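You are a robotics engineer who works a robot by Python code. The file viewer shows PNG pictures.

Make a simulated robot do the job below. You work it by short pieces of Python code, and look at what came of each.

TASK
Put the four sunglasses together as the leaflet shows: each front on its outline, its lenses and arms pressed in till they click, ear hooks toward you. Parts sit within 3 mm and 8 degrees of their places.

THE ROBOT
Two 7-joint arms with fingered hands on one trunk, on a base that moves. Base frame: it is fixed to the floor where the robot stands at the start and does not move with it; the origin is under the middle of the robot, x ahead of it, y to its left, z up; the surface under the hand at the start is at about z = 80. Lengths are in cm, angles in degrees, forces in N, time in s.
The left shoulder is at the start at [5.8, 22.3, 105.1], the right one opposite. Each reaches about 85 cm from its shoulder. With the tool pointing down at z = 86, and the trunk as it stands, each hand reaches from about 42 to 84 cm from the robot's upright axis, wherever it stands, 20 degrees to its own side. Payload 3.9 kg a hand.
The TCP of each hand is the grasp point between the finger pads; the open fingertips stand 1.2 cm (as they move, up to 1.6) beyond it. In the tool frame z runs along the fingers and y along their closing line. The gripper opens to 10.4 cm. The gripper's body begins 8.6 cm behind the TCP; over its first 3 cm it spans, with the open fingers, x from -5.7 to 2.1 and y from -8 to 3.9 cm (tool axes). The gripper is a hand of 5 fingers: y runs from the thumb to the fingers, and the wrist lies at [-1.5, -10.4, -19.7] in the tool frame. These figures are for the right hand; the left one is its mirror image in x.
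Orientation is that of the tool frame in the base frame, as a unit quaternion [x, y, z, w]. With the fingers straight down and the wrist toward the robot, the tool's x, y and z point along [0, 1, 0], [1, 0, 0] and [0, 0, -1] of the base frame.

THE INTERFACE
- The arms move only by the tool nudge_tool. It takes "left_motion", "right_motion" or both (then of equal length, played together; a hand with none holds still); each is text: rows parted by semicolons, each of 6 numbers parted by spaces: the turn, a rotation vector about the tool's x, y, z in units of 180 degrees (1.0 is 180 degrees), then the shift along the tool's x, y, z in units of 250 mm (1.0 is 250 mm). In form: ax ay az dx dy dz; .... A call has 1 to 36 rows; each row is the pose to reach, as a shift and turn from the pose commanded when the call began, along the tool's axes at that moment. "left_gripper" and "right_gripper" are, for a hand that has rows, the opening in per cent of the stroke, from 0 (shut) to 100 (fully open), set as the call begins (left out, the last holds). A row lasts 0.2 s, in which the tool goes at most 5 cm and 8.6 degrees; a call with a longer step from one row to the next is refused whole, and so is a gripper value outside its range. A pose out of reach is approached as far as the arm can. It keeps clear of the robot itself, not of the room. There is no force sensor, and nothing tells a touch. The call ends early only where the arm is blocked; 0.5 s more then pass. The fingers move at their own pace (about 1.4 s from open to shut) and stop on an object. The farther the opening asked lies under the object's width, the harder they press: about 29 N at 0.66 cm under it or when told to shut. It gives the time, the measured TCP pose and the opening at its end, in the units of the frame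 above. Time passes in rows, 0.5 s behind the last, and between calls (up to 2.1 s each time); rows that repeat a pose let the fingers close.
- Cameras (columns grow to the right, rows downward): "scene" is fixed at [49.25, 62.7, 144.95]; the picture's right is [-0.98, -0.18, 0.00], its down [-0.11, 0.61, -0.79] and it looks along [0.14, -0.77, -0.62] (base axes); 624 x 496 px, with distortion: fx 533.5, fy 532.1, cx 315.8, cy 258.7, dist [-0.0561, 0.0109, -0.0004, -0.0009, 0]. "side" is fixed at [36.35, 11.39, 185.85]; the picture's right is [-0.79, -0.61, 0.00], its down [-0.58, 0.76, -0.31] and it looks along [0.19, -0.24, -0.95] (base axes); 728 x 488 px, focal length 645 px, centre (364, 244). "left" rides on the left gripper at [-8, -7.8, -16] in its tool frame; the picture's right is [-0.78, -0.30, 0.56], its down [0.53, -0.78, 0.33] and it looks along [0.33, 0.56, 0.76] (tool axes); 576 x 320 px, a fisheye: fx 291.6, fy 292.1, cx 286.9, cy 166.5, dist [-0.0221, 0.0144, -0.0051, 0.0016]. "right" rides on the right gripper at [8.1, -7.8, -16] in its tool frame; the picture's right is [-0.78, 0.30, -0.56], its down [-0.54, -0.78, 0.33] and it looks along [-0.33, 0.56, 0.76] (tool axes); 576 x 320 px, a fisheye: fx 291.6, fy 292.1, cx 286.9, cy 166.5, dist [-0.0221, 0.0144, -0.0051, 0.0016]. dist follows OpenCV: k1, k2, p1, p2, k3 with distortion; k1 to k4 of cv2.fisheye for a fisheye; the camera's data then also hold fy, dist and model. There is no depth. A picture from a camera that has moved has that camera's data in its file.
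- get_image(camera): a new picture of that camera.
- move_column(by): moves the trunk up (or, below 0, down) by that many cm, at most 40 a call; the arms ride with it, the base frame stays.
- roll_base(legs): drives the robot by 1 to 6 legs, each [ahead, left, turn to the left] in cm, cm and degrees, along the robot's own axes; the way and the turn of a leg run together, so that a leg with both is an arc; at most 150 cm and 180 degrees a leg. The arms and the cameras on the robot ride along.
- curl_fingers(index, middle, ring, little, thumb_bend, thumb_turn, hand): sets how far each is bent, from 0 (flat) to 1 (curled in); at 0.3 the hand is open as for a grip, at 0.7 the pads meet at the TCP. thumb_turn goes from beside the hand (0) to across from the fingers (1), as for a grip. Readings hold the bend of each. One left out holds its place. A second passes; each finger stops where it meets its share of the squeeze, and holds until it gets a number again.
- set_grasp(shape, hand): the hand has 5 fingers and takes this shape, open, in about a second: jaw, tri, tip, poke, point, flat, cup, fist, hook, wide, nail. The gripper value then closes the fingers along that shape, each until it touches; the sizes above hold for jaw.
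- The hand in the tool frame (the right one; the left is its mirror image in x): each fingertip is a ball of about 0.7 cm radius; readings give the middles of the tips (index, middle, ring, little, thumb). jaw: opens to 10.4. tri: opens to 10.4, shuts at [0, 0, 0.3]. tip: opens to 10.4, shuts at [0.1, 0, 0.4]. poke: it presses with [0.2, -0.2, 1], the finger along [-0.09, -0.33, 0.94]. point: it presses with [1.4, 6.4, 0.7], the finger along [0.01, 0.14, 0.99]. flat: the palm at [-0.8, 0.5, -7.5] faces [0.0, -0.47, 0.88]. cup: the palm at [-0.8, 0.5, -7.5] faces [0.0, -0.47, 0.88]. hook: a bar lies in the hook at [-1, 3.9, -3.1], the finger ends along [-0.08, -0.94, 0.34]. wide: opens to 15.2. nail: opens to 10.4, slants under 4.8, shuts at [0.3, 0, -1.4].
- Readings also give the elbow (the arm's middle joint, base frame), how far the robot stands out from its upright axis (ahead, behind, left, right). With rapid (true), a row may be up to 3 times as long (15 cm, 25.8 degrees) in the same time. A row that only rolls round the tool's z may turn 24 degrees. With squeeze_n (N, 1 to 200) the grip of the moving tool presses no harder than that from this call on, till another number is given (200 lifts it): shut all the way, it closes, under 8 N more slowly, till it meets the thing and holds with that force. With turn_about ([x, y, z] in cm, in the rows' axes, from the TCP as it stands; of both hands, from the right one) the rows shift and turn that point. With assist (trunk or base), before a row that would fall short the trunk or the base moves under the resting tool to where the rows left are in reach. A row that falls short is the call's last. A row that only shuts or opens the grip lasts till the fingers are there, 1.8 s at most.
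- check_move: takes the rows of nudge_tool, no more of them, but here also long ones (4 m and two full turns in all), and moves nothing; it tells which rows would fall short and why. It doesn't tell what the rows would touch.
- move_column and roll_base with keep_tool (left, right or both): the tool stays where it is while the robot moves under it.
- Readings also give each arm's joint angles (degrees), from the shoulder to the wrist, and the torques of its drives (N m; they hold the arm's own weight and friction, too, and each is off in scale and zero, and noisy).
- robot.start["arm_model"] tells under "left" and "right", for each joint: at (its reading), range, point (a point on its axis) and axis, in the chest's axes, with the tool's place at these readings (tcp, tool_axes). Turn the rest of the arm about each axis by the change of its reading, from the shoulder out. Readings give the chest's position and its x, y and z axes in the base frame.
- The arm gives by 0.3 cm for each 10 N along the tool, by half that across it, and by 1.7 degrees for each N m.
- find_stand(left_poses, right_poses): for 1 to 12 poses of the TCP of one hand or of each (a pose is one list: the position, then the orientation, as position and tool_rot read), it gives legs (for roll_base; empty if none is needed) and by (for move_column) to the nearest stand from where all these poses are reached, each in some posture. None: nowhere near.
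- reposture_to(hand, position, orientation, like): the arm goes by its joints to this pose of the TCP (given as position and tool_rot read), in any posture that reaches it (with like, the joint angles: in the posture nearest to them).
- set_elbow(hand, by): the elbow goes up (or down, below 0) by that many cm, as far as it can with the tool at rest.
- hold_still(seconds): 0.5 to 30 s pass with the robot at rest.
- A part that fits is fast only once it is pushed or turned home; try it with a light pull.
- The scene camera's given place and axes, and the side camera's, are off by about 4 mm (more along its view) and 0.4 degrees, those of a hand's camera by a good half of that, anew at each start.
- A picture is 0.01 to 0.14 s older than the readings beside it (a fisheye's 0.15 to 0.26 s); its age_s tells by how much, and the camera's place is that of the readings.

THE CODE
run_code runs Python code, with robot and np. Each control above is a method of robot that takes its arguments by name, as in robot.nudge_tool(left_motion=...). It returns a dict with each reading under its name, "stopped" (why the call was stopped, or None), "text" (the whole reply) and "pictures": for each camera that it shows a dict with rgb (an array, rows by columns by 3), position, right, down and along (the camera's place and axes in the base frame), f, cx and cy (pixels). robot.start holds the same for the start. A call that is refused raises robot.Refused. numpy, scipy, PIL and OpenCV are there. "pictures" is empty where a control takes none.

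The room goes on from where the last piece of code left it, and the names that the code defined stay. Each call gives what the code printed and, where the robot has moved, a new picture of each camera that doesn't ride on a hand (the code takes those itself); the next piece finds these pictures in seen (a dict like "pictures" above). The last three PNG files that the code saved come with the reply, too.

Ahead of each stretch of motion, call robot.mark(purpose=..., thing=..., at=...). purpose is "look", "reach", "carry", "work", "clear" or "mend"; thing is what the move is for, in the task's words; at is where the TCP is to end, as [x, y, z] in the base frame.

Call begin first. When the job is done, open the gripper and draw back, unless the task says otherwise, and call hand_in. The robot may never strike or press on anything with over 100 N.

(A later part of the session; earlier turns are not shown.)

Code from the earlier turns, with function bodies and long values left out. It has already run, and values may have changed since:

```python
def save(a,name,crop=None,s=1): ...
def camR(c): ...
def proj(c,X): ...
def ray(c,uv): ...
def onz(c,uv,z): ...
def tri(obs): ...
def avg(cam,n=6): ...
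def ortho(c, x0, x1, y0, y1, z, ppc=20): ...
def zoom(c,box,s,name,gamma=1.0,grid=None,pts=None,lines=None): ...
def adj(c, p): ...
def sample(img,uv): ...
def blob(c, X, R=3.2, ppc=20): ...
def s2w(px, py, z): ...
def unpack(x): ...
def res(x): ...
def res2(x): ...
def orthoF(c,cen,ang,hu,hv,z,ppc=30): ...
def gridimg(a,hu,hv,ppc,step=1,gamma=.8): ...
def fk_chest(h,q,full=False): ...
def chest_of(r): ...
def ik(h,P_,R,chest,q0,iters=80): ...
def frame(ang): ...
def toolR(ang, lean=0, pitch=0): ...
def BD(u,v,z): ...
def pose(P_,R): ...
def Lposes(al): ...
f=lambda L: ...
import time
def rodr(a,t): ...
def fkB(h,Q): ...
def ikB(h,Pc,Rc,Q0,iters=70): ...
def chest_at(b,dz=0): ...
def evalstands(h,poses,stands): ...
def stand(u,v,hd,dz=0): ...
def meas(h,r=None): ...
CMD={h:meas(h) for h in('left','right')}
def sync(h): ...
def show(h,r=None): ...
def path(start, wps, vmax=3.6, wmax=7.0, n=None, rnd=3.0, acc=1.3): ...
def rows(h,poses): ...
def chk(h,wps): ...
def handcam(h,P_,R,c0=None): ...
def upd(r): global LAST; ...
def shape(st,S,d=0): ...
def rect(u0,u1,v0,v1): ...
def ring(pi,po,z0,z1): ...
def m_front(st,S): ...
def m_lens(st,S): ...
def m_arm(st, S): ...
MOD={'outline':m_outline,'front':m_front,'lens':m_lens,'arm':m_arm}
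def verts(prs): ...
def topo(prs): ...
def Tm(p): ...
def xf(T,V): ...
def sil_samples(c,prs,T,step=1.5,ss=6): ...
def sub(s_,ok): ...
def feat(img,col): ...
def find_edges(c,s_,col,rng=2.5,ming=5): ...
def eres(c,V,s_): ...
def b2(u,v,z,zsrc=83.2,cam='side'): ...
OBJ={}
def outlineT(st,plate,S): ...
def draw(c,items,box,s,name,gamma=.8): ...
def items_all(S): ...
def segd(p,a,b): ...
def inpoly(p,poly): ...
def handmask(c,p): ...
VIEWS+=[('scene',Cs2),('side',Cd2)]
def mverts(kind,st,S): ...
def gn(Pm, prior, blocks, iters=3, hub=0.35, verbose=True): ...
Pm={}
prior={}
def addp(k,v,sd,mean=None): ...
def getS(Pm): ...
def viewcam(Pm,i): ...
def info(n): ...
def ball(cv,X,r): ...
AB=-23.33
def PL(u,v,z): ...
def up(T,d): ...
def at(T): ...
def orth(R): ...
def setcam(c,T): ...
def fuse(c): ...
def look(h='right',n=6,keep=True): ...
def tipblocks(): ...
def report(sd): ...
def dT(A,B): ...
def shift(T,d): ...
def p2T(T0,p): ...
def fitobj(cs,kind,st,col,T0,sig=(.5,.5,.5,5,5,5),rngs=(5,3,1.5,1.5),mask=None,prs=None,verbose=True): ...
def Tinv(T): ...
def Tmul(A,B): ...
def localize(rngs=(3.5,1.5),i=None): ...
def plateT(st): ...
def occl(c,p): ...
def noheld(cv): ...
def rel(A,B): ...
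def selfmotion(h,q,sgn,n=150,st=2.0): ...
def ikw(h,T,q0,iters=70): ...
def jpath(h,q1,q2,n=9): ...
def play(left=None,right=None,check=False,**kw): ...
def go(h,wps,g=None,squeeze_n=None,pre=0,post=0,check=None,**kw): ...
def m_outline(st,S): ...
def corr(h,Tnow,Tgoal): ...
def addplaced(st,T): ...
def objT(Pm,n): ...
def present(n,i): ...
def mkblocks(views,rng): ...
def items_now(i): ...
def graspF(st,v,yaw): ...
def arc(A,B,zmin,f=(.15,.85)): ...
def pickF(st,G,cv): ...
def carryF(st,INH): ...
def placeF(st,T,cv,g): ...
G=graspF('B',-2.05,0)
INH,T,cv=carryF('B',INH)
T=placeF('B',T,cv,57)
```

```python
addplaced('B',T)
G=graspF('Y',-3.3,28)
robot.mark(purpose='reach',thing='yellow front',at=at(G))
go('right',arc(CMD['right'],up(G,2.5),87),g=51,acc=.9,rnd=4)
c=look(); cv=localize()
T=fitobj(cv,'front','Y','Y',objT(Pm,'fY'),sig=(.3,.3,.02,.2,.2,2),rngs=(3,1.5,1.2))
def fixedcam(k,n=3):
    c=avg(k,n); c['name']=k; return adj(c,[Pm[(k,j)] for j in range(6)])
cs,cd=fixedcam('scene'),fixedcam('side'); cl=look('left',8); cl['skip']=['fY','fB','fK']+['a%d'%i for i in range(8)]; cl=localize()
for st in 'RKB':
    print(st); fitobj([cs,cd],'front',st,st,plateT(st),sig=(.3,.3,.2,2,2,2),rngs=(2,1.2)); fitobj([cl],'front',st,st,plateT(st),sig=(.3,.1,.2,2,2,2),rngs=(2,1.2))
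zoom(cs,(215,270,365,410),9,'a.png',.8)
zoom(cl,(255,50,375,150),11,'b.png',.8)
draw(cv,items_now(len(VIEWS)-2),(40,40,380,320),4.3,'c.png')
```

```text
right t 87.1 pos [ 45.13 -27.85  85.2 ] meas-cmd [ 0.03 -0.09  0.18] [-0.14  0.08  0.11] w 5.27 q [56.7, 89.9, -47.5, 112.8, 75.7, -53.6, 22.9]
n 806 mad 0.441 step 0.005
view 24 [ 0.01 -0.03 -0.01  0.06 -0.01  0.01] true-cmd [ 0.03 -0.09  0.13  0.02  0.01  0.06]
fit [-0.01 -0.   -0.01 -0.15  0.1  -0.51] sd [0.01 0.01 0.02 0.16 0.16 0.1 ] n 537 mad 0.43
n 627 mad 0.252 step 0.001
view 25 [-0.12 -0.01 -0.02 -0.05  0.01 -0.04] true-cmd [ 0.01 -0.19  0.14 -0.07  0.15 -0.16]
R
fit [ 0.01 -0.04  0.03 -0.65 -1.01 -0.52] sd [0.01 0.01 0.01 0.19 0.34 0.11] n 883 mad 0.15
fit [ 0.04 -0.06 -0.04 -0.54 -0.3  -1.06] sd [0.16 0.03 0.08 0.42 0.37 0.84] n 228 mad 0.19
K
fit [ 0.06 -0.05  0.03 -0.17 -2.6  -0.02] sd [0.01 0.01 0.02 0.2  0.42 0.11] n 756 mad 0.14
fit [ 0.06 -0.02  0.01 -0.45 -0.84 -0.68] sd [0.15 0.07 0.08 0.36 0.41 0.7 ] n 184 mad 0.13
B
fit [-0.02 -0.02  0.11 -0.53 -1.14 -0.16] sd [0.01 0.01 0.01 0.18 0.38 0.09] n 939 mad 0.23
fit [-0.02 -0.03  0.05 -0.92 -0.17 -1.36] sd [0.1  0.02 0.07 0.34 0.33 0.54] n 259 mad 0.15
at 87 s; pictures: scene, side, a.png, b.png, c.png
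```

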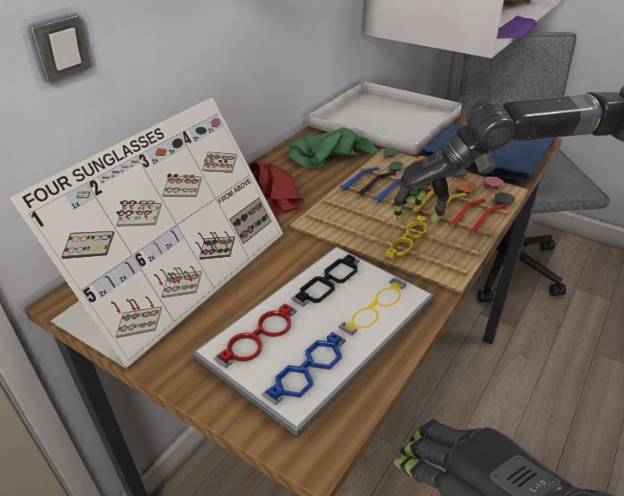

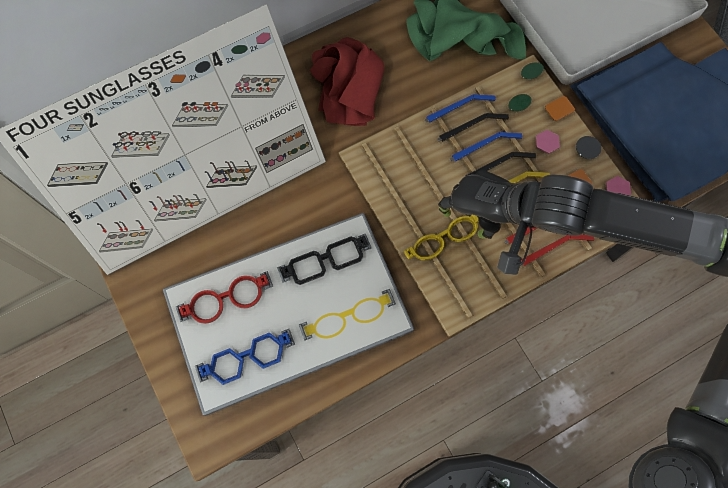

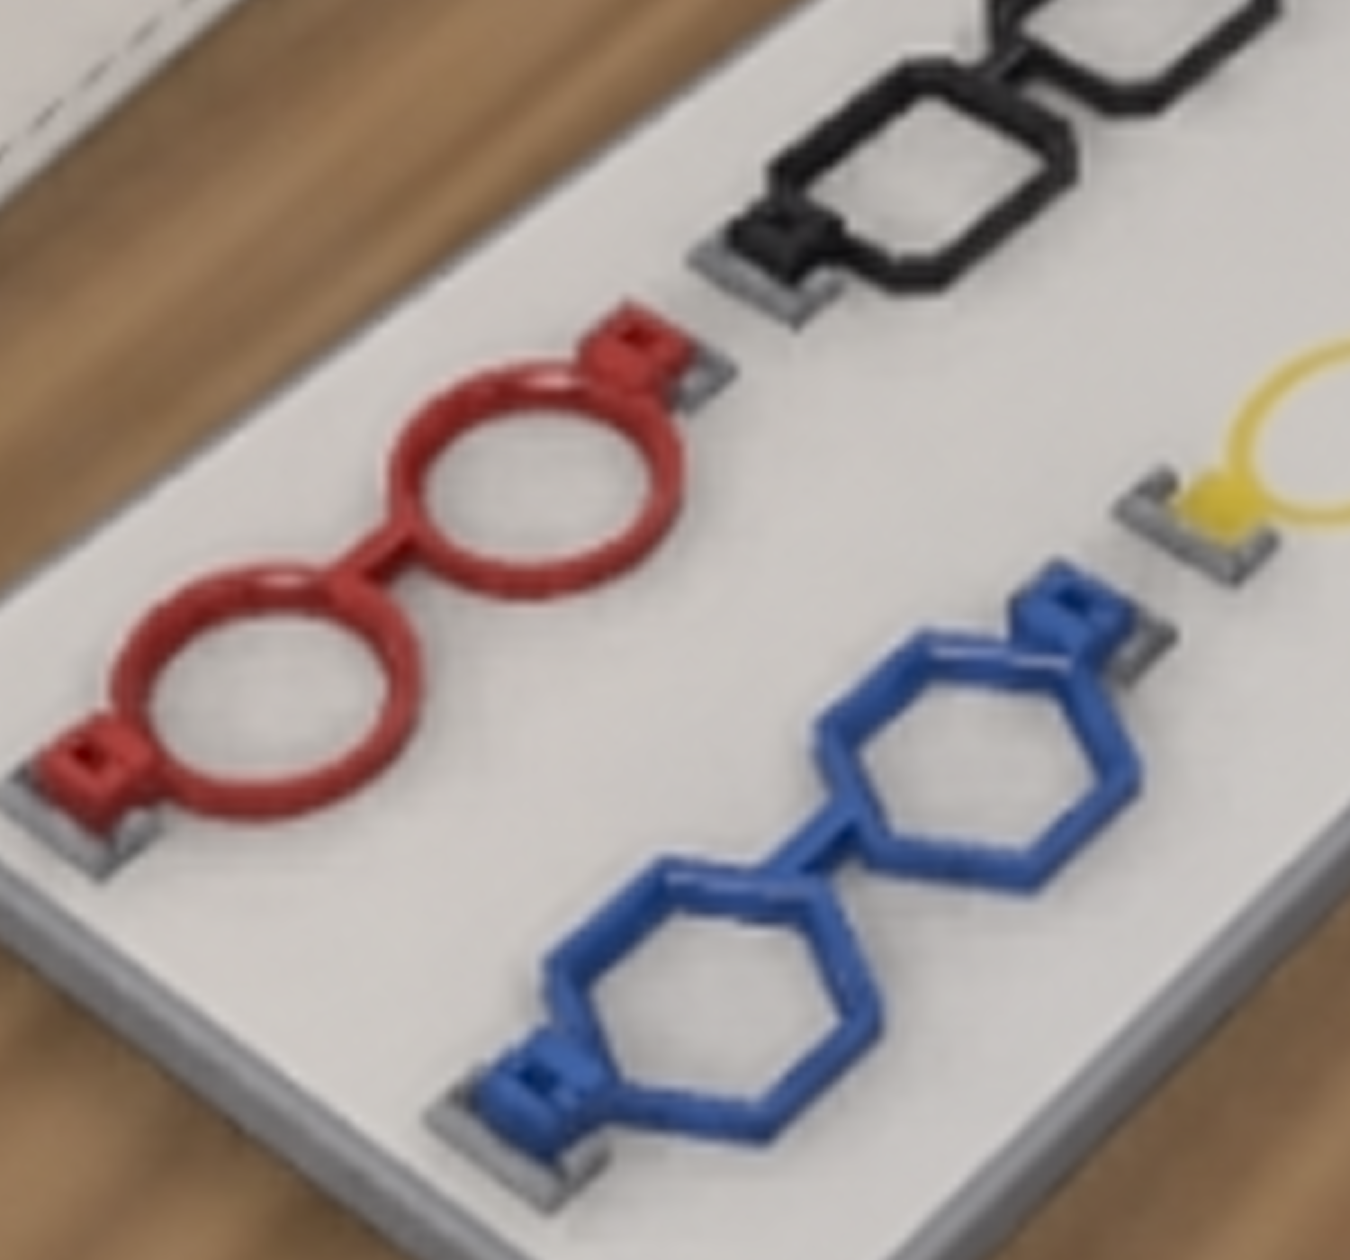

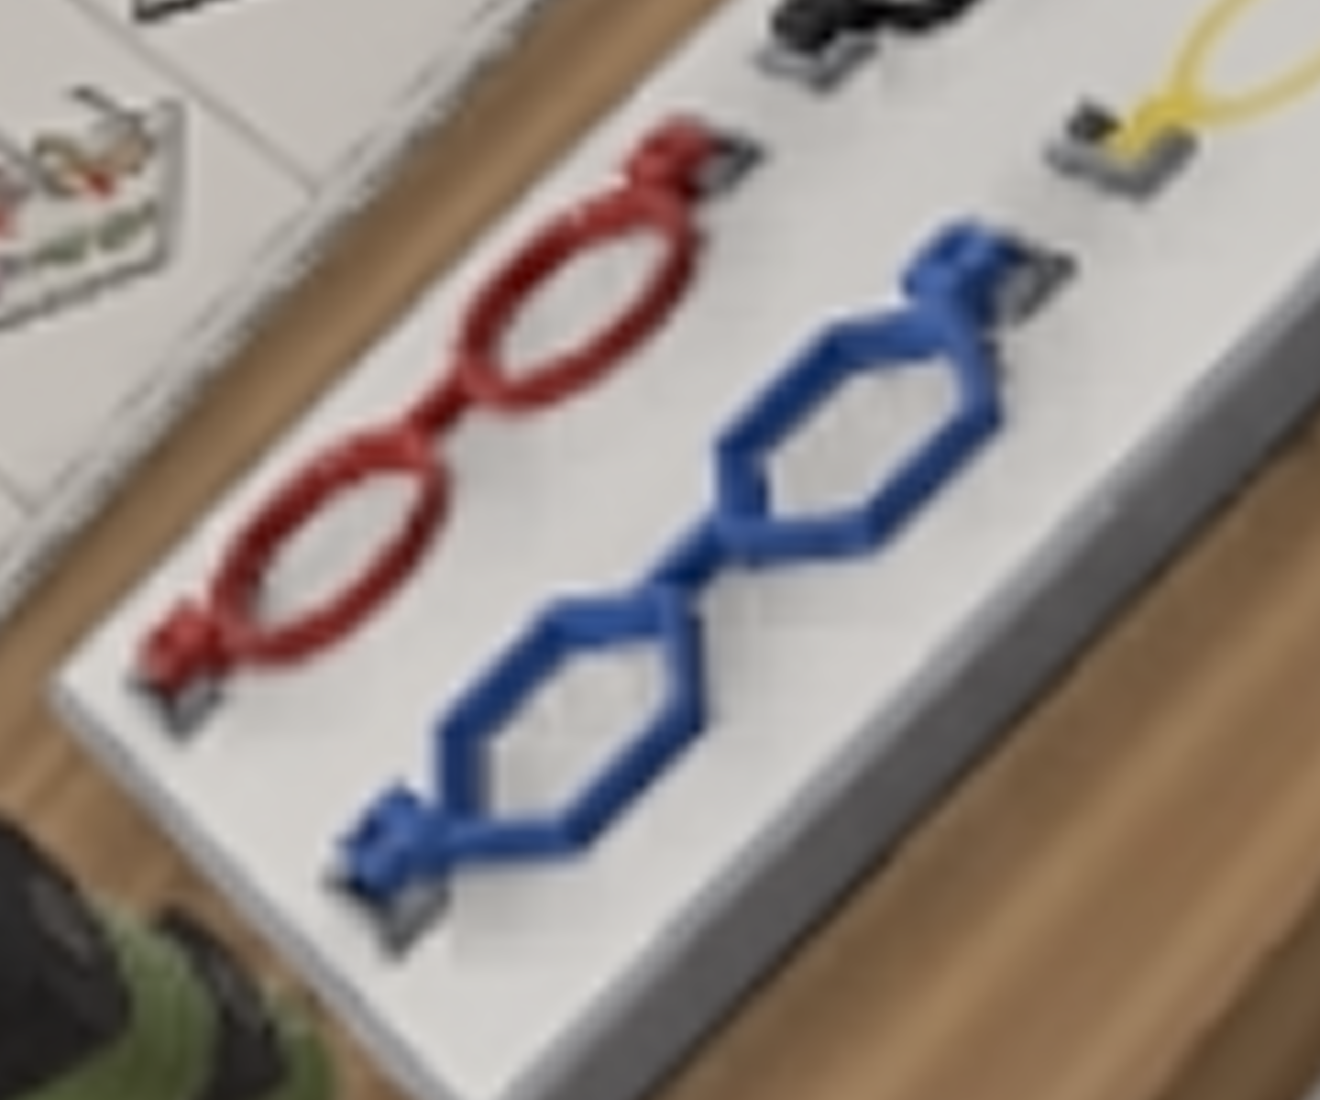

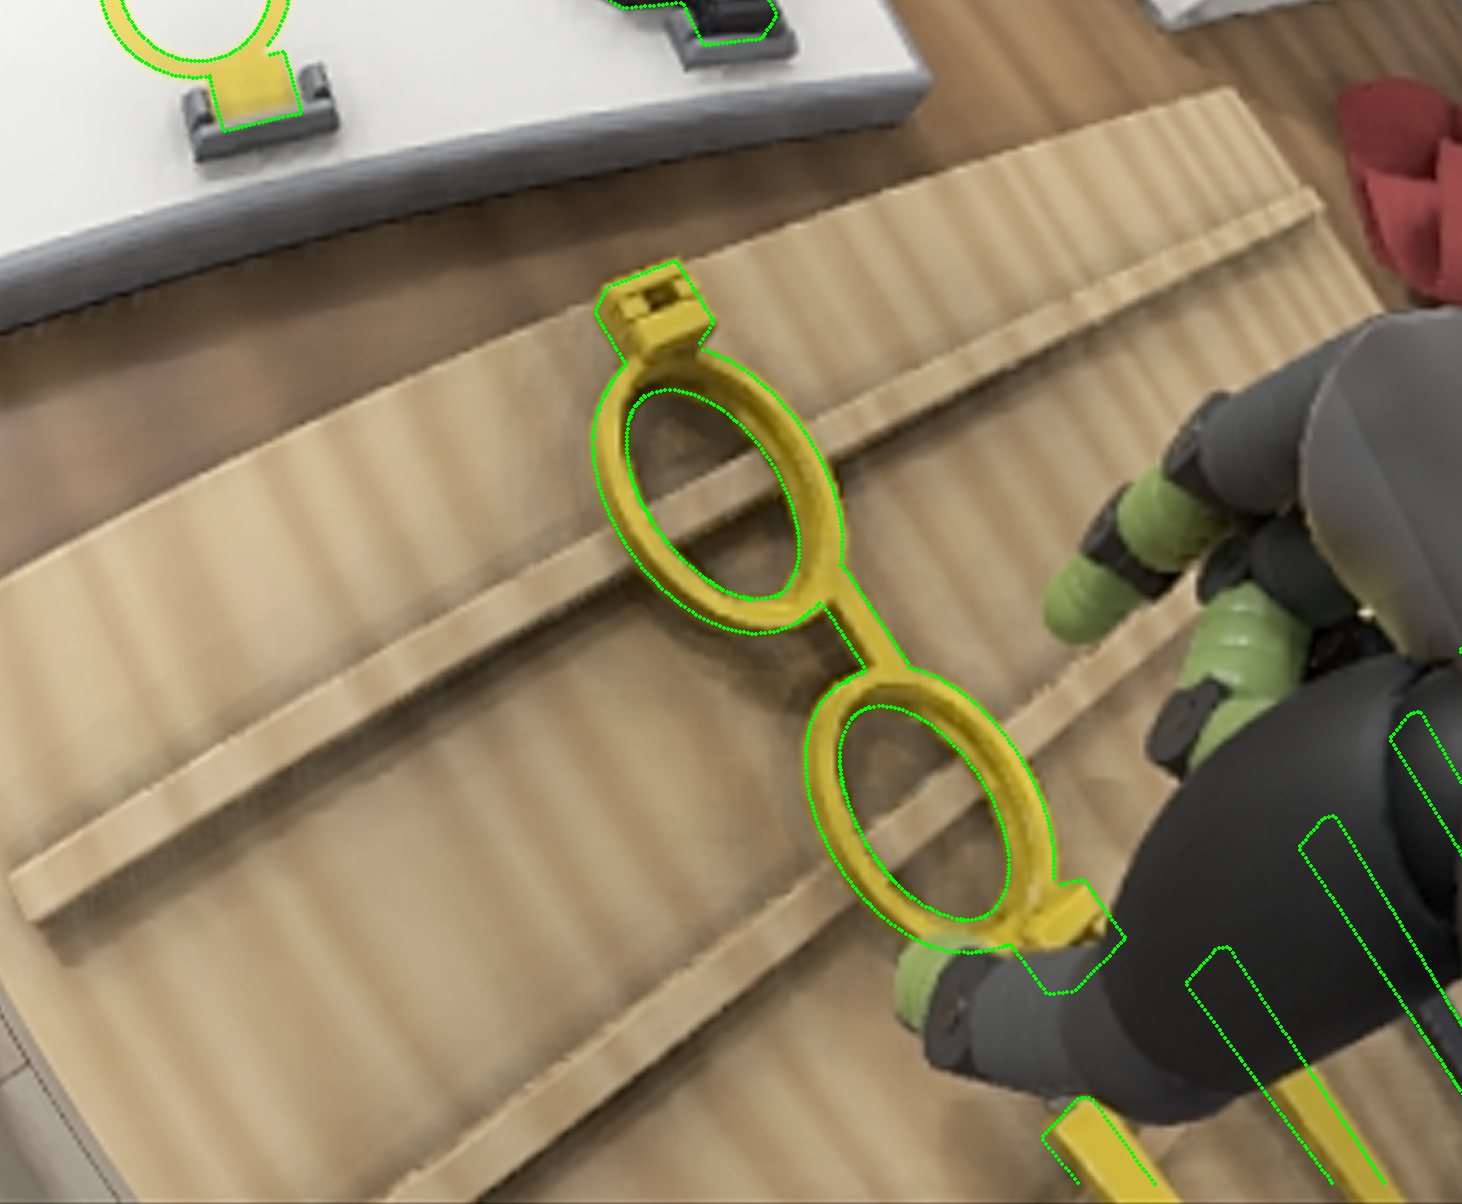

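```python
prior['fh']=(.6,.1); prior['lh']=(.15,.05); prior['b0']=(0.05,.05)
VIEWS[16][1]['skip']=['OR']
t0=time.time()
for rng in(2.0,1.5):
    sd=gn(Pm,prior,mkblocks(range(len(VIEWS)),rng)+tipblocks(),iters=2,hub=.5)
report(sd); print(time.time()-t0)
print({k[1:]:round(float(v),2) for k,v in Pm.items() if k[0]=='bias' and k[1]=='right'})
def resplot(i,n,box,s,name,T=None):
    cv=viewcam(Pm,i); kind,st,col=info(n); S=getS(Pm); T=T or objT(Pm,n)
    s_=sil_samples(cv,MOD[kind](st,S),T); s_=sub(s_,~occl(cv,s_['p'])); s_=find_edges(cv,s_,col,2.5)
    r=eres(cv,xf(T,mverts(kind,st,S)),s_)-Pm[('bias',cv['name'],col)]
    return zoom(cv,box,s,name,.8,lines=[[p,p+n_*r_*5] for p,n_,r_ in zip(s_['p'],s_['n'],r)],pts=s_['p'])
resplot(24,'fY',(160,90,320,280),7,'a.png'); resplot(21,'fB',(140,120,320,280),7,'b.png'); resplot(12,'fR',(170,70,330,270),7,'c.png')
```

```text
n 41705 mad 0.174 step 0.061
n 41670 mad 0.168 step 0.072
scene [-0.31  0.01  0.38 -0.46  0.13  0.35] [0.07 0.07 0.1  0.02 0.04 0.03]
side [-0.42 -0.32  0.22 -0.05  0.39 -0.01] [0.09 0.09 0.12 0.04 0.04 0.04]
left [ 0.07  0.36 -0.2   0.18 -0.06  0.08] [0.07 0.06 0.09 0.05 0.05 0.05]
right [ 0.15  0.04  0.16 -0.08  0.05 -0.16] [0.05 0.04 0.08 0.03 0.03 0.04]
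{'Rr': 2.232, 'Yu': 1.523, 'Yv': 2.274, 'Ba': 2.019, 'Ku': 1.776, 'Kv': 2.285, 'Kc': 0.394, 'dl': 3.348, 'oi': 0.046, 'oo': 0.453, 'eu': 0.605, 'fi': 0.094, 'fo': 0.433, 'fh': 0.616, 'li': -0.162, 'lh': 0.099, 'ew': 0.771, 'e0': 5.912, 'e1': 7.339, 'eh': 0.919, 'bu': 0.903, 'bw': 0.273, 'b0': 0.07, 'b1': 0.461, 'lt': 0.195, 'aL': 9.495, 'aw0': 0.562, 'aw1': 0.373, 'aw2': 0.392, 'aa': 33.171, 'ah': 3.997, 'at': 0.34, 'ak': 0.023, 'px': 5.195, 'py': 8.796}
{'zfront': (81.86, 0.09), 'zlens': (81.97, 0.09), 'zarm': (82.3, 0.09)} [ 59.9    0.96  81.88 -30.46]
2 left [-0.04  0.06 -0.07  0.05  0.05  0.01] true-cmd 
3 right [ 0.01 -0.03 -0.03  0.03  0.03  0.05] true-cmd 
6 left [ 0.   -0.03  0.02 -0.02 -0.05 -0.06] true-cmd 
7 right [-0.01  0.01  0.04  0.03  0.1   0.05] true-cmd 
8 right [ 0.04 -0.   -0.04 -0.04  0.07  0.07] true-cmd [-0.01 -0.01 -0.2  -0.14  0.01  0.1 ]
9 left [ 0.04  0.    0.04 -0.03  0.02  0.03] true-cmd [ 0.18 -0.07  0.1  -0.01  0.15 -0.13]
12 right [ 0.01 -0.04  0.12  0.07 -0.08 -0.01] true-cmd [-0.19  0.1   0.06 -0.06  0.15 -0.06]
13 right [ 0.1   0.07 -0.03  0.05 -0.17  0.05] true-cmd [-0.24 -0.   -0.12 -0.06  0.1  -0.04]
14 right [ 0.04  0.04  0.1  -0.04 -0.05 -0.01] true-cmd [-2.87 -6.18  0.84 -0.28 -0.08  1.68]
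15 right [-0.07  0.07  0.05 -0.05 -0.06 -0.07] true-cmd [ 0.09  0.05 -0.1  -0.08 -0.05  0.09]
16 right [ 0.04 -0.02  0.01 -0.09 -0.02  0.03] true-cmd [ 0.09 -0.07  0.14 -0.19 -0.02  0.16]
17 right [ 0.06  0.08 -0.12  0.02  0.03  0.02] true-cmd [-0.    0.03 -0.11 -0.24  0.13  0.19]
18 right [-0.02  0.04  0.06 -0.02 -0.12 -0.  ] true-cmd [ 0.11 -0.1  -0.01  0.17 -0.    0.07]
19 right [-0.06 -0.02  0.03 -0.01  0.16 -0.04] true-cmd [ 0.1  -0.02 -0.03  0.08  0.34  0.25]
20 right [-0.11 -0.06 -0.22  0.03 -0.01  0.02] true-cmd [-0.08 -0.04 -0.32 -0.19  0.22  0.13]
21 right [-0.02 -0.01  0.03  0.01  0.01 -0.01] true-cmd [-0.03  0.02  0.02 -0.19  0.15  0.21]
22 right [ 0.01  0.13 -0.06  0.05  0.04 -0.04] true-cmd [-0.06 -0.03 -0.07 -0.26  0.22  0.28]
23 right [ 0.   -0.09  0.03 -0.01  0.07 -0.08] true-cmd [-0.07  0.03  0.08 -0.2   0.31 -0.18]
24 right [ 0.01 -0.04  0.02  0.05  0.   -0.02] true-cmd [ 0.03 -0.1   0.16  0.01  0.03  0.03]
25 left [-0.07 -0.02  0.   -0.02 -0.01 -0.02] true-cmd [ 0.06 -0.2   0.16 -0.04  0.12 -0.14]
29.606187343597412
{('right', 'R'): 0.3, ('right', 'Y'): 0.2, ('right', 'B'): 0.26, ('right', 'K'): 0.23, ('right', 'pink'): 0.09, ('right', 'green'): 0.07, ('right', 'orange'): -0.03, ('right', 'grey'): 0.02}
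at 87 s; pictures: a.png, b.png, c.png
```

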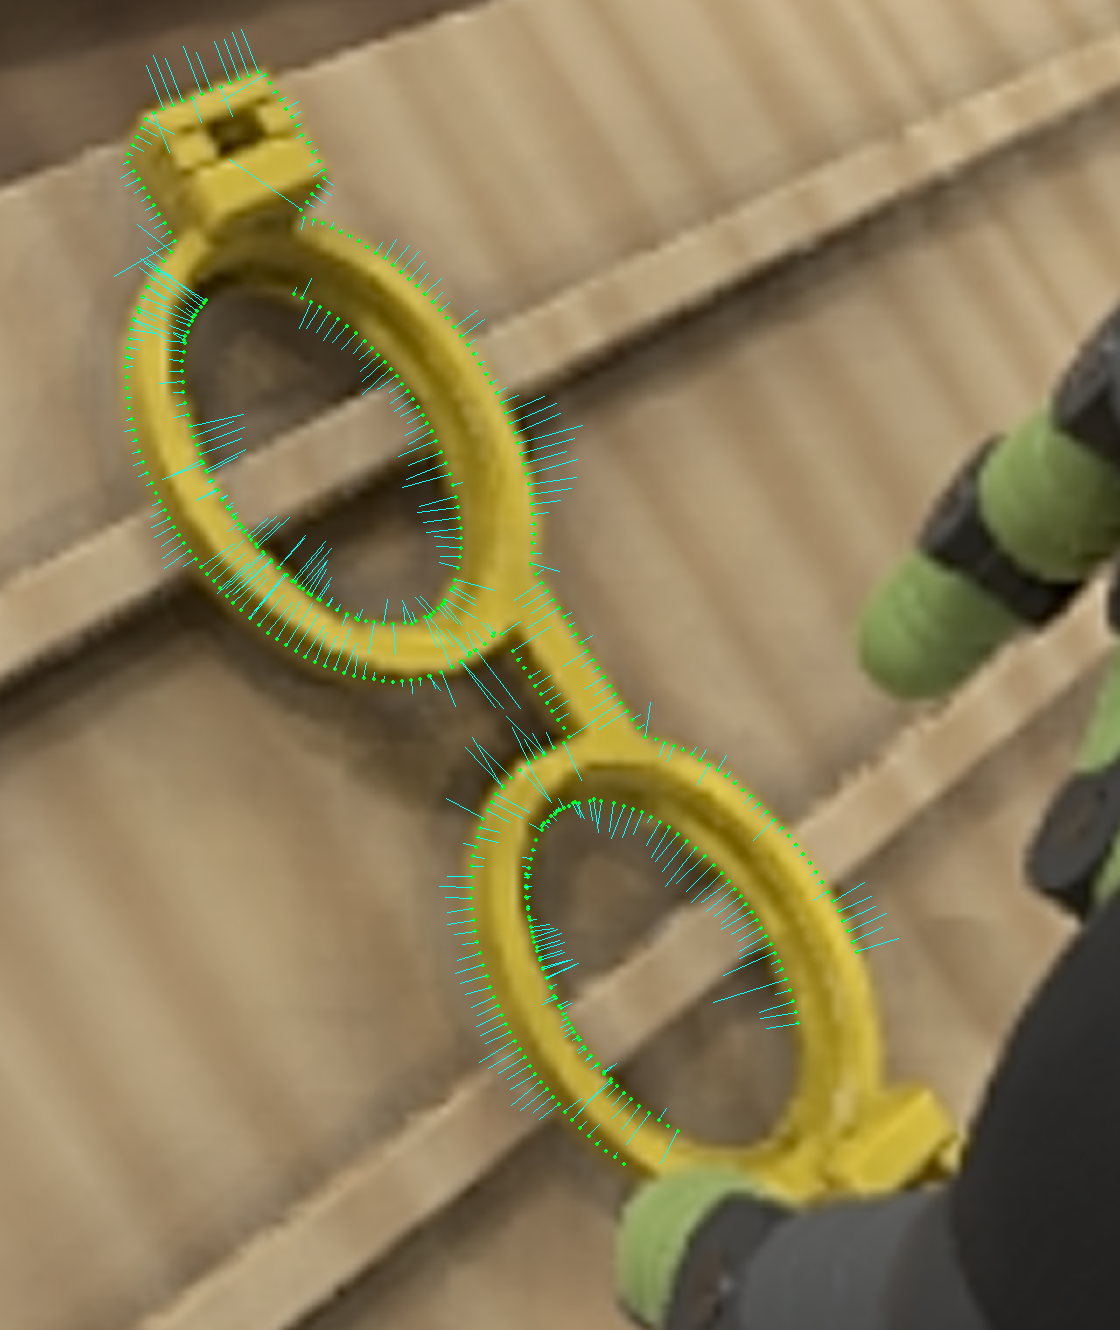

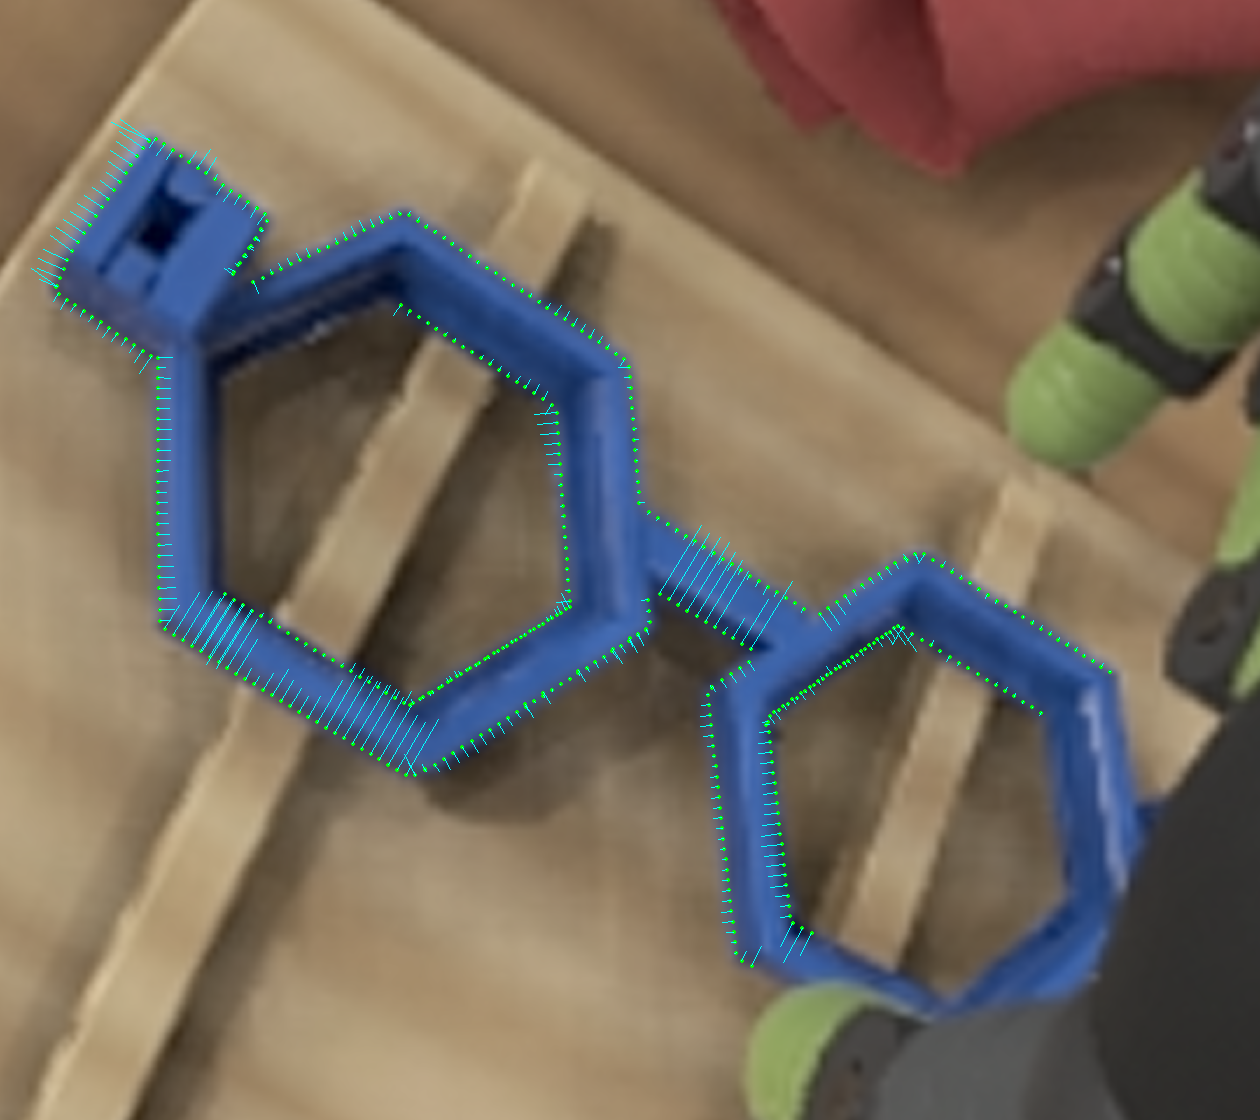

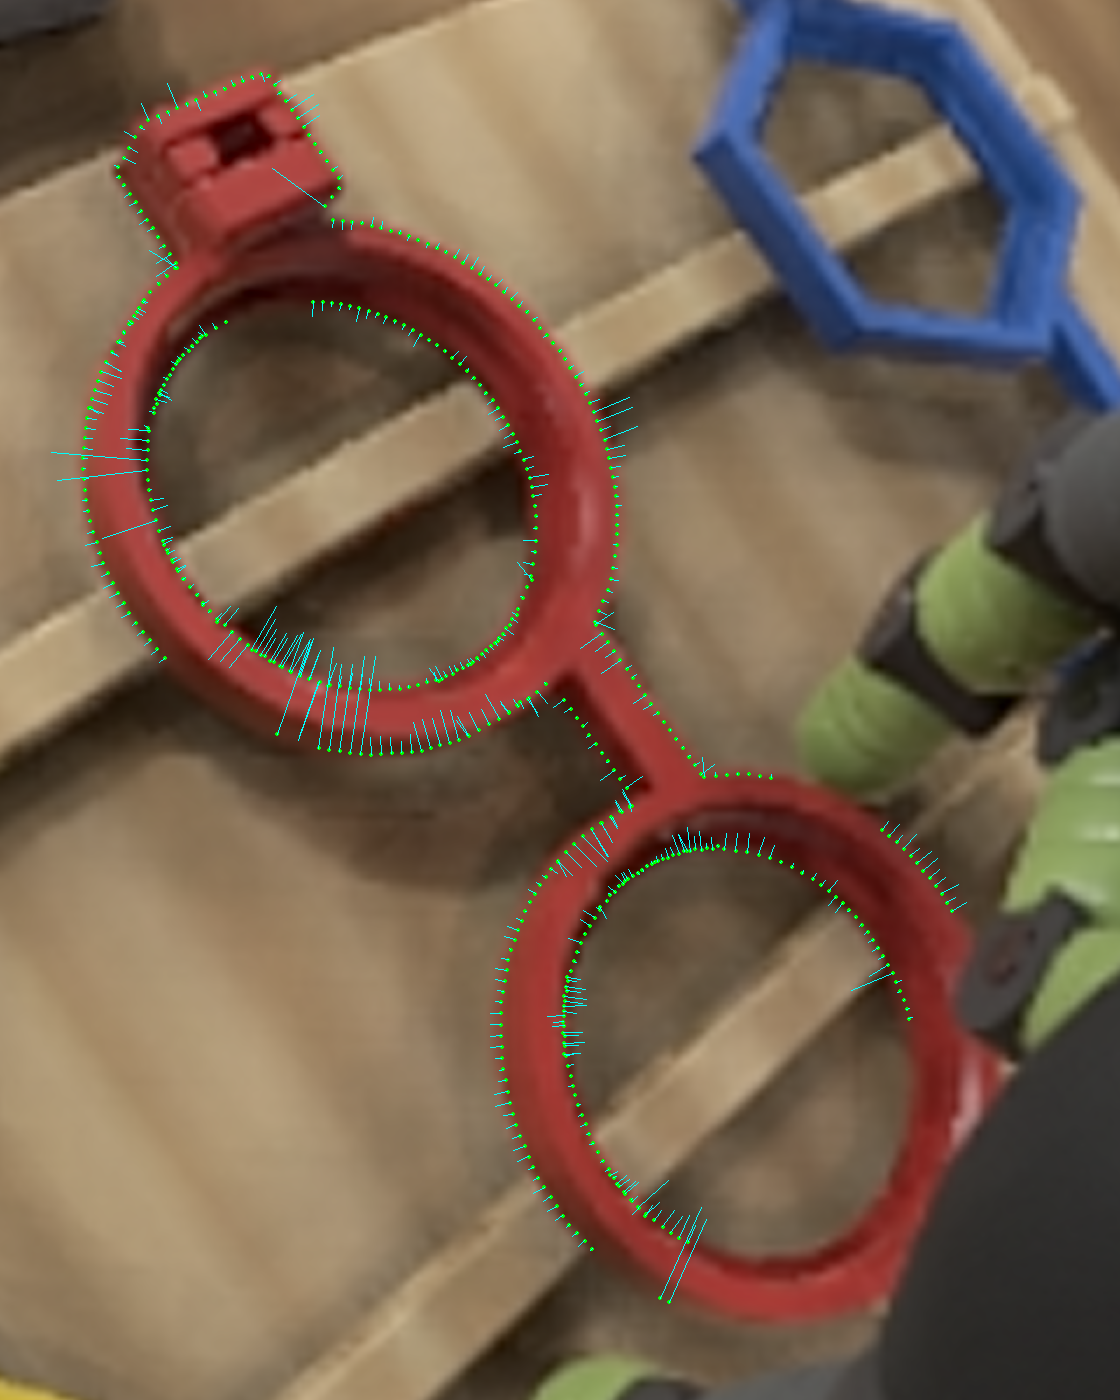

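```python
AP=Pm[('plate',3)]
cv=viewcam(Pm,24); G=graspF('Y',-3.3,28); print(G[0],Pm[('fY',3)])
INH=pickF('Y',G,cv)
INH,T,cv=carryF('Y',INH)
```

```text
[ 45.1220067  -27.77229849  82.53930141] -23.209508605069086
right t 88.6 pos [ 45.02 -27.53  82.4 ] meas-cmd [-0.07  0.14  0.02] [-0.12  0.1   0.14] w 5.27 q [53.9, 89.6, -49.7, 113.2, 72.3, -49.4, 25.0]
right t 90.2 pos [ 45.05 -27.56  82.4 ] meas-cmd [-0.04  0.11  0.02] [-0.05  0.19  0.15] w 3.45 q [53.9, 89.6, -49.7, 113.1, 72.4, -49.4, 24.9]
[[0.03, 2.38, 0.4], [-0.85, -0.33, -5.44], [-2.54, -0.63, -6.19], [-3.57, -0.71, -6.71], [-0.1, -2.64, 0.4]]
right t 93.9 pos [49.26 -6.95 84.74] meas-cmd [-0.09 -0.11 -0.02] [0.03 0.   0.23] w 3.45 q [69.1, 52.8, -54.2, 121.5, 45.8, -88.8, 58.4]
n 849 mad 0.184 step 0.003
view 26 [ 0.08  0.07  0.03 -0.07 -0.05  0.02] true-cmd [-0.05 -0.04 -0.09 -0.07 -0.11  0.21]
fit [-0.27 -0.2   0.02 -3.03 -1.79  3.67] sd [0.02 0.01 0.04 0.32 0.24 0.21] n 451 mad 0.17
front in outline frame [-0.3  -0.26  2.13 -3.03 -1.92  3.88] tips in front frame [[2.3, -2.09, 0.14], [-2.2, -4.2, 0.22]]
at 94 s; pictures: scene, side, a.png
```

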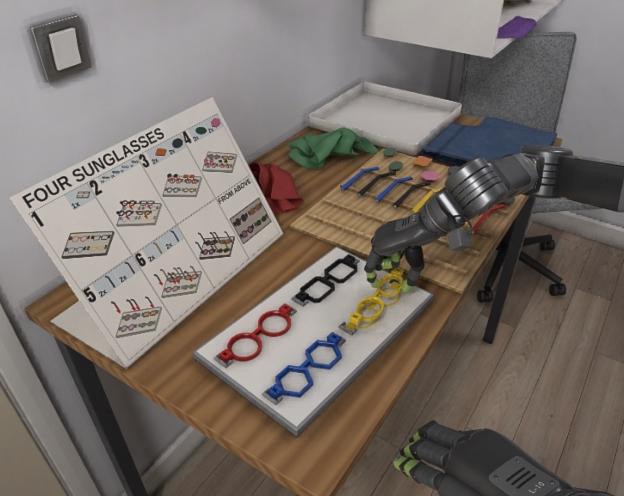

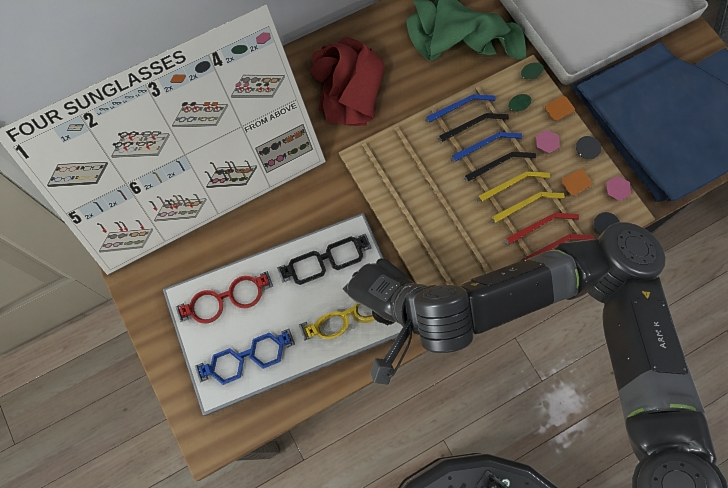

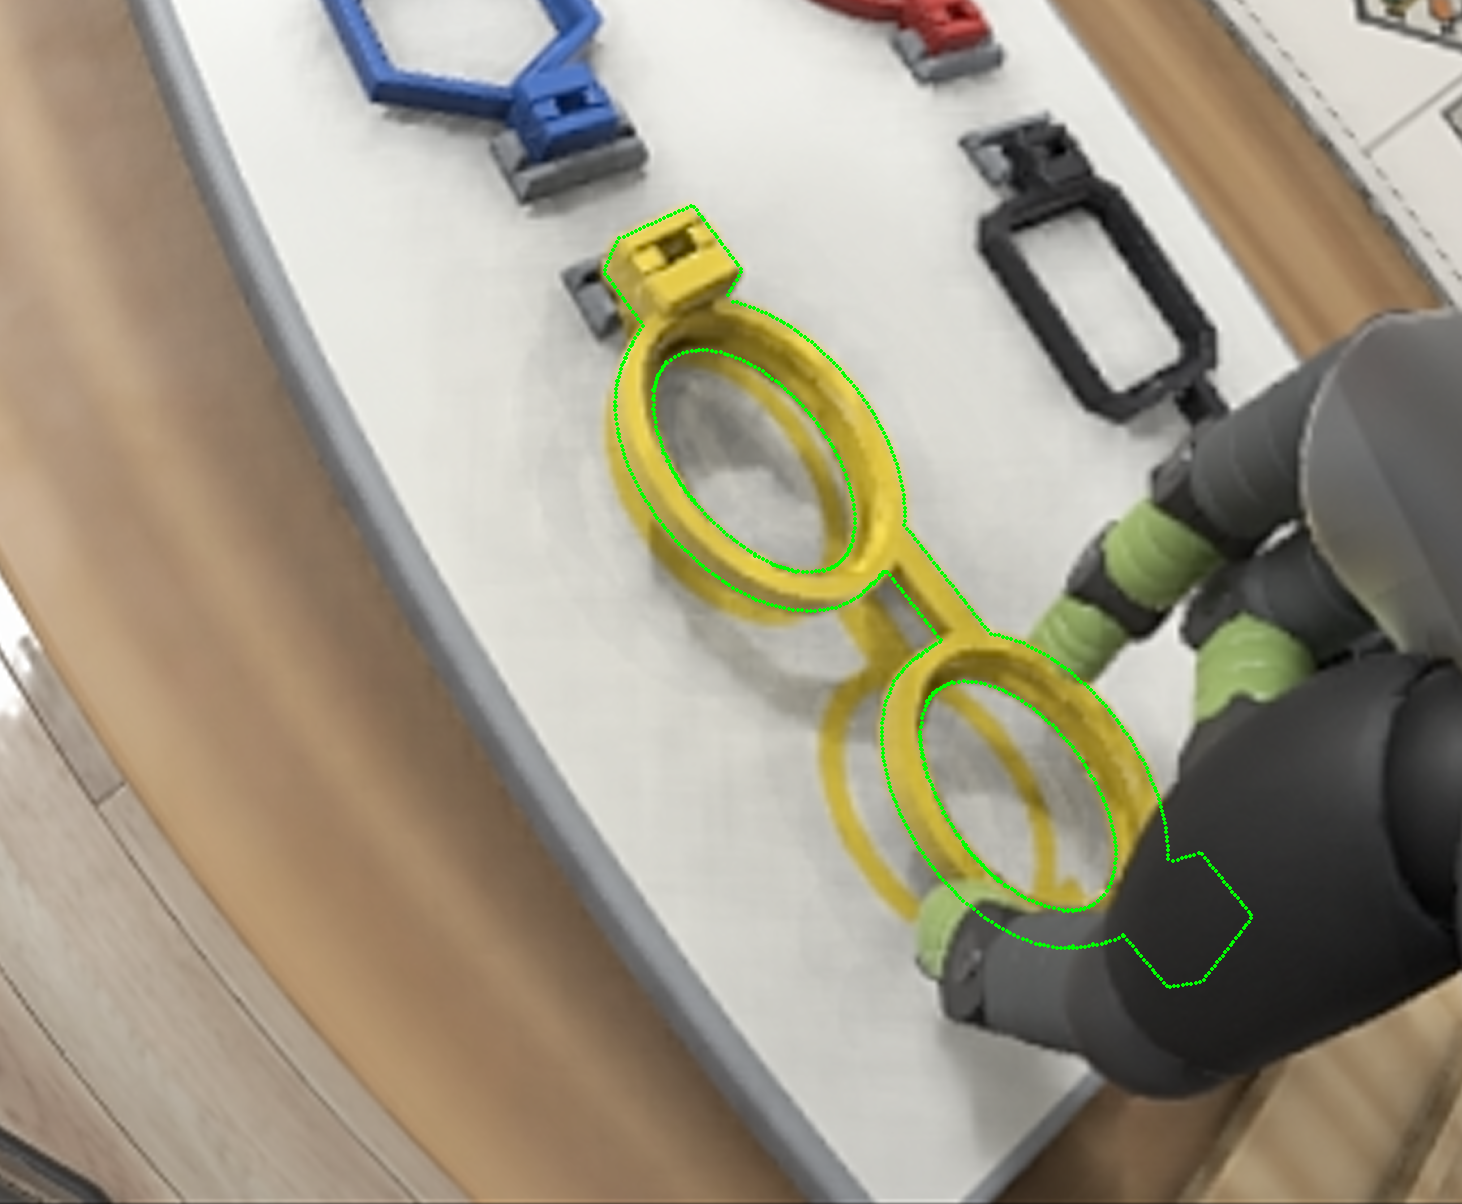

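```python
T=placeF('Y',T,cv,51)
```

```text
right t 95.1 pos [49.41 -6.85 83.08] meas-cmd [-0.15 -0.13  0.09] [-0.11 -0.04  0.09] w 3.43 q [66.6, 53.0, -54.8, 120.6, 44.0, -86.3, 63.5]
right t 97.9 pos [49.4  -6.75 86.97] meas-cmd [-0.16 -0.03 -0.02] [-0.12 -0.2   0.08] w 5.41 q [71.0, 51.9, -52.3, 120.9, 48.4, -91.4, 62.4]
n 831 mad 0.194 step 0.002
view 27 [ 0.13 -0.07 -0.12 -0.05  0.03  0.  ] true-cmd [-0.03 -0.02 -0.15 -0.22 -0.12  0.13]
fit [ 0.01 -0.01  0.2  -0.81 -1.75 -0.22] sd [0.02 0.01 0.04 0.41 0.47 0.2 ] n 495 mad 0.22
front in outline frame [ 0.01 -0.01  0.2  -0.81 -1.75 -0.22]
at 98 s; pictures: scene, side, a.png
```

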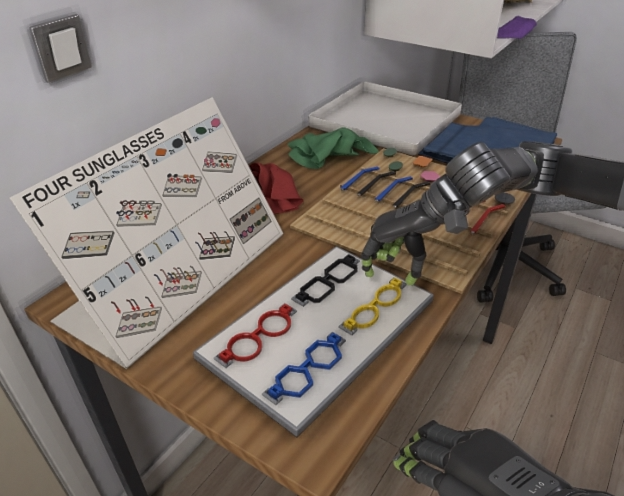

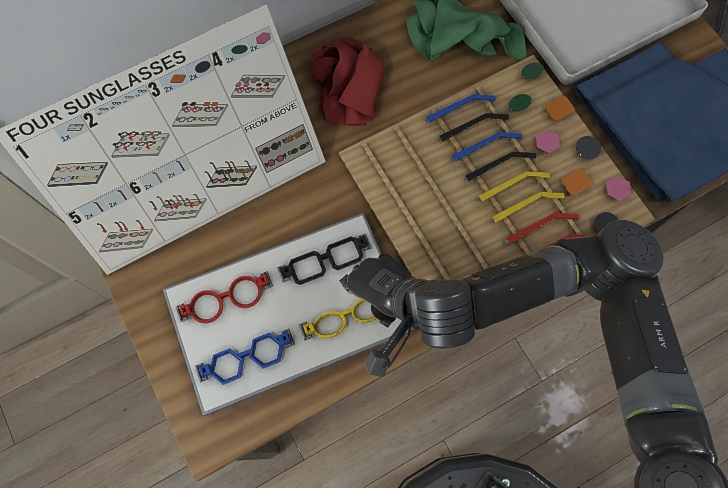

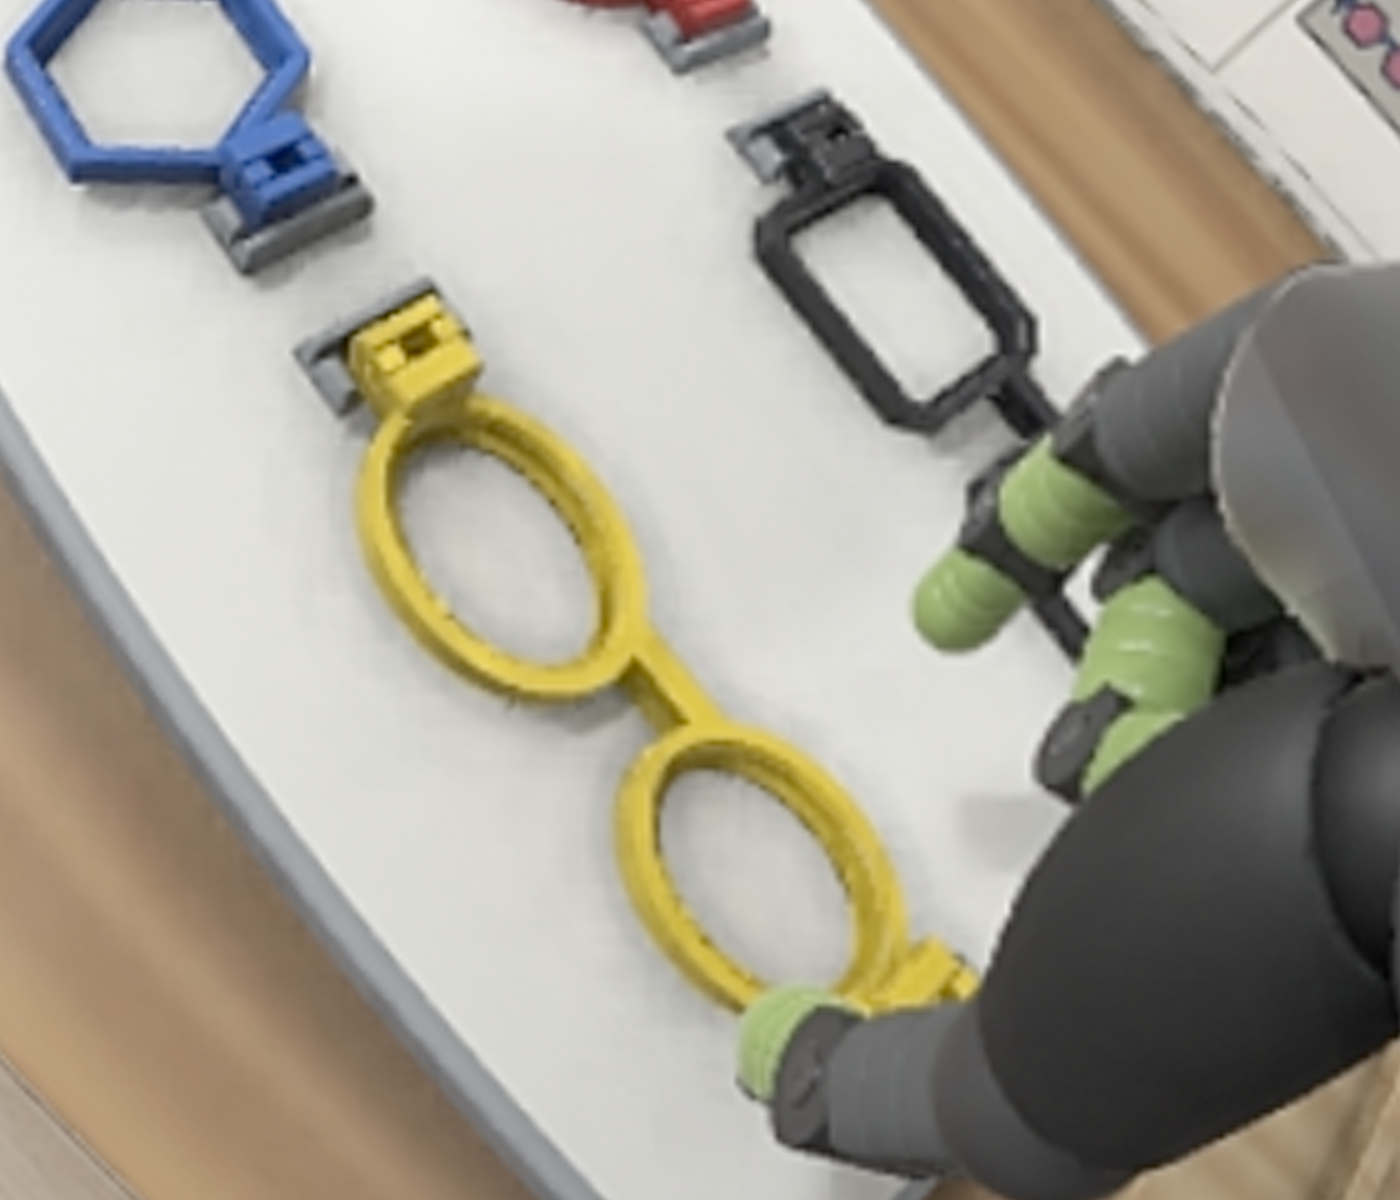

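```python
addplaced('Y',T)
print('board corner',tri([(viewcam(Pm,21),(40+588/4.3-.5,40+298/4.3-.5)),(viewcam(Pm,24),(40+1228/4.3-.5,40+88/4.3-.5)),(viewcam(Pm,0),(180+441/4-.5,130+382/4-.5)),(viewcam(Pm,2),(1082/2.5-.5,155/2.5-.5))]))
print('rail end',tri([(viewcam(Pm,18),(40+548/4.3-.5,40+903/4.3-.5)),(viewcam(Pm,24),(40+20/4.3-.5,40+897/4.3-.5))]))
LW={'R':4.46,'K':3.55,'B':4.04,'Y':3.05}
def graspL(n,yaw=0):
    T=objT(Pm,n); return (T[0]+[0,0,.22]+frame(AB+yaw)@np.array([.08,0,0]),toolR(AB+yaw,0,.8))
def openL(n): return (LW[OBJ[n]['st']]+1.1)/10.3*100
G=graspL('o1')
robot.mark(purpose='reach',thing='orange lens',at=at(G))
go('right',arc(CMD['right'],up(G,2.0),87),g=openL('o1'),acc=.9,rnd=4)
c=look(); cv=localize()
T=fitobj(cv,'lens','K','orange',objT(Pm,'o1'),sig=(.3,.3,.02,.2,.2,3),rngs=(3,1.5,1.2))
draw(cv,items_now(len(VIEWS)-1),(40,20,400,320),4,'a.png')
cs,cd=fixedcam('scene'),fixedcam('side')
for st in 'RKBY':
    print(st); fitobj([cs,cd],'front',st,st,plateT(st),sig=(.3,.3,.2,2,2,2),rngs=(2,1.2))
zoom(cs,(285,245,415,345),10,'b.png',.8)
```

```text
board corner (array([ 70.92159055, -26.72759947,  80.85025613]), [array([0. , 0.4]), array([0.3, 0.1]), array([-0.1, -0.1]), array([-0.2,  0.2])])
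rail end (array([ 35.3189779 , -16.3199956 ,  81.65302254]), [array([-0.1, -0.4]), array([-0.1,  0.4])])
right t 102.5 pos [ 34.04 -47.22  83.97] meas-cmd [-0.11  0.07 -0.22] [ 0.18 -0.31  0.24] w 4.68 q [58.2, 113.9, -67.6, 103.7, 87.0, -34.5, 23.6]
n 1590 mad 0.324 step 0.006
view 28 [-0.07 -0.09 -0.   -0.11 -0.3  -0.01] true-cmd [-0.19 -0.05 -0.23  0.04 -0.59  0.26]
fit [-0.06  0.02  0.01  0.05 -0.13  0.13] sd [0.01 0.01 0.02 0.19 0.19 0.35] n 119 mad 0.24
R
fit [ 0.01 -0.04  0.03 -0.57 -0.64 -0.5 ] sd [0.01 0.01 0.01 0.18 0.33 0.11] n 910 mad 0.14
K
fit [ 0.06 -0.06  0.03 -0.03 -2.09  0.04] sd [0.01 0.01 0.02 0.2  0.4  0.11] n 782 mad 0.13
B
fit [-0.01 -0.02  0.12 -0.45 -0.37 -0.15] sd [0.01 0.01 0.01 0.17 0.37 0.09] n 940 mad 0.22
Y
fit [ 0.06 -0.02  0.05  0.15 -2.67  0.09] sd [0.01 0.01 0.02 0.22 0.61 0.1 ] n 749 mad 0.2
at 103 s; pictures: scene, side, a.png, b.png
```

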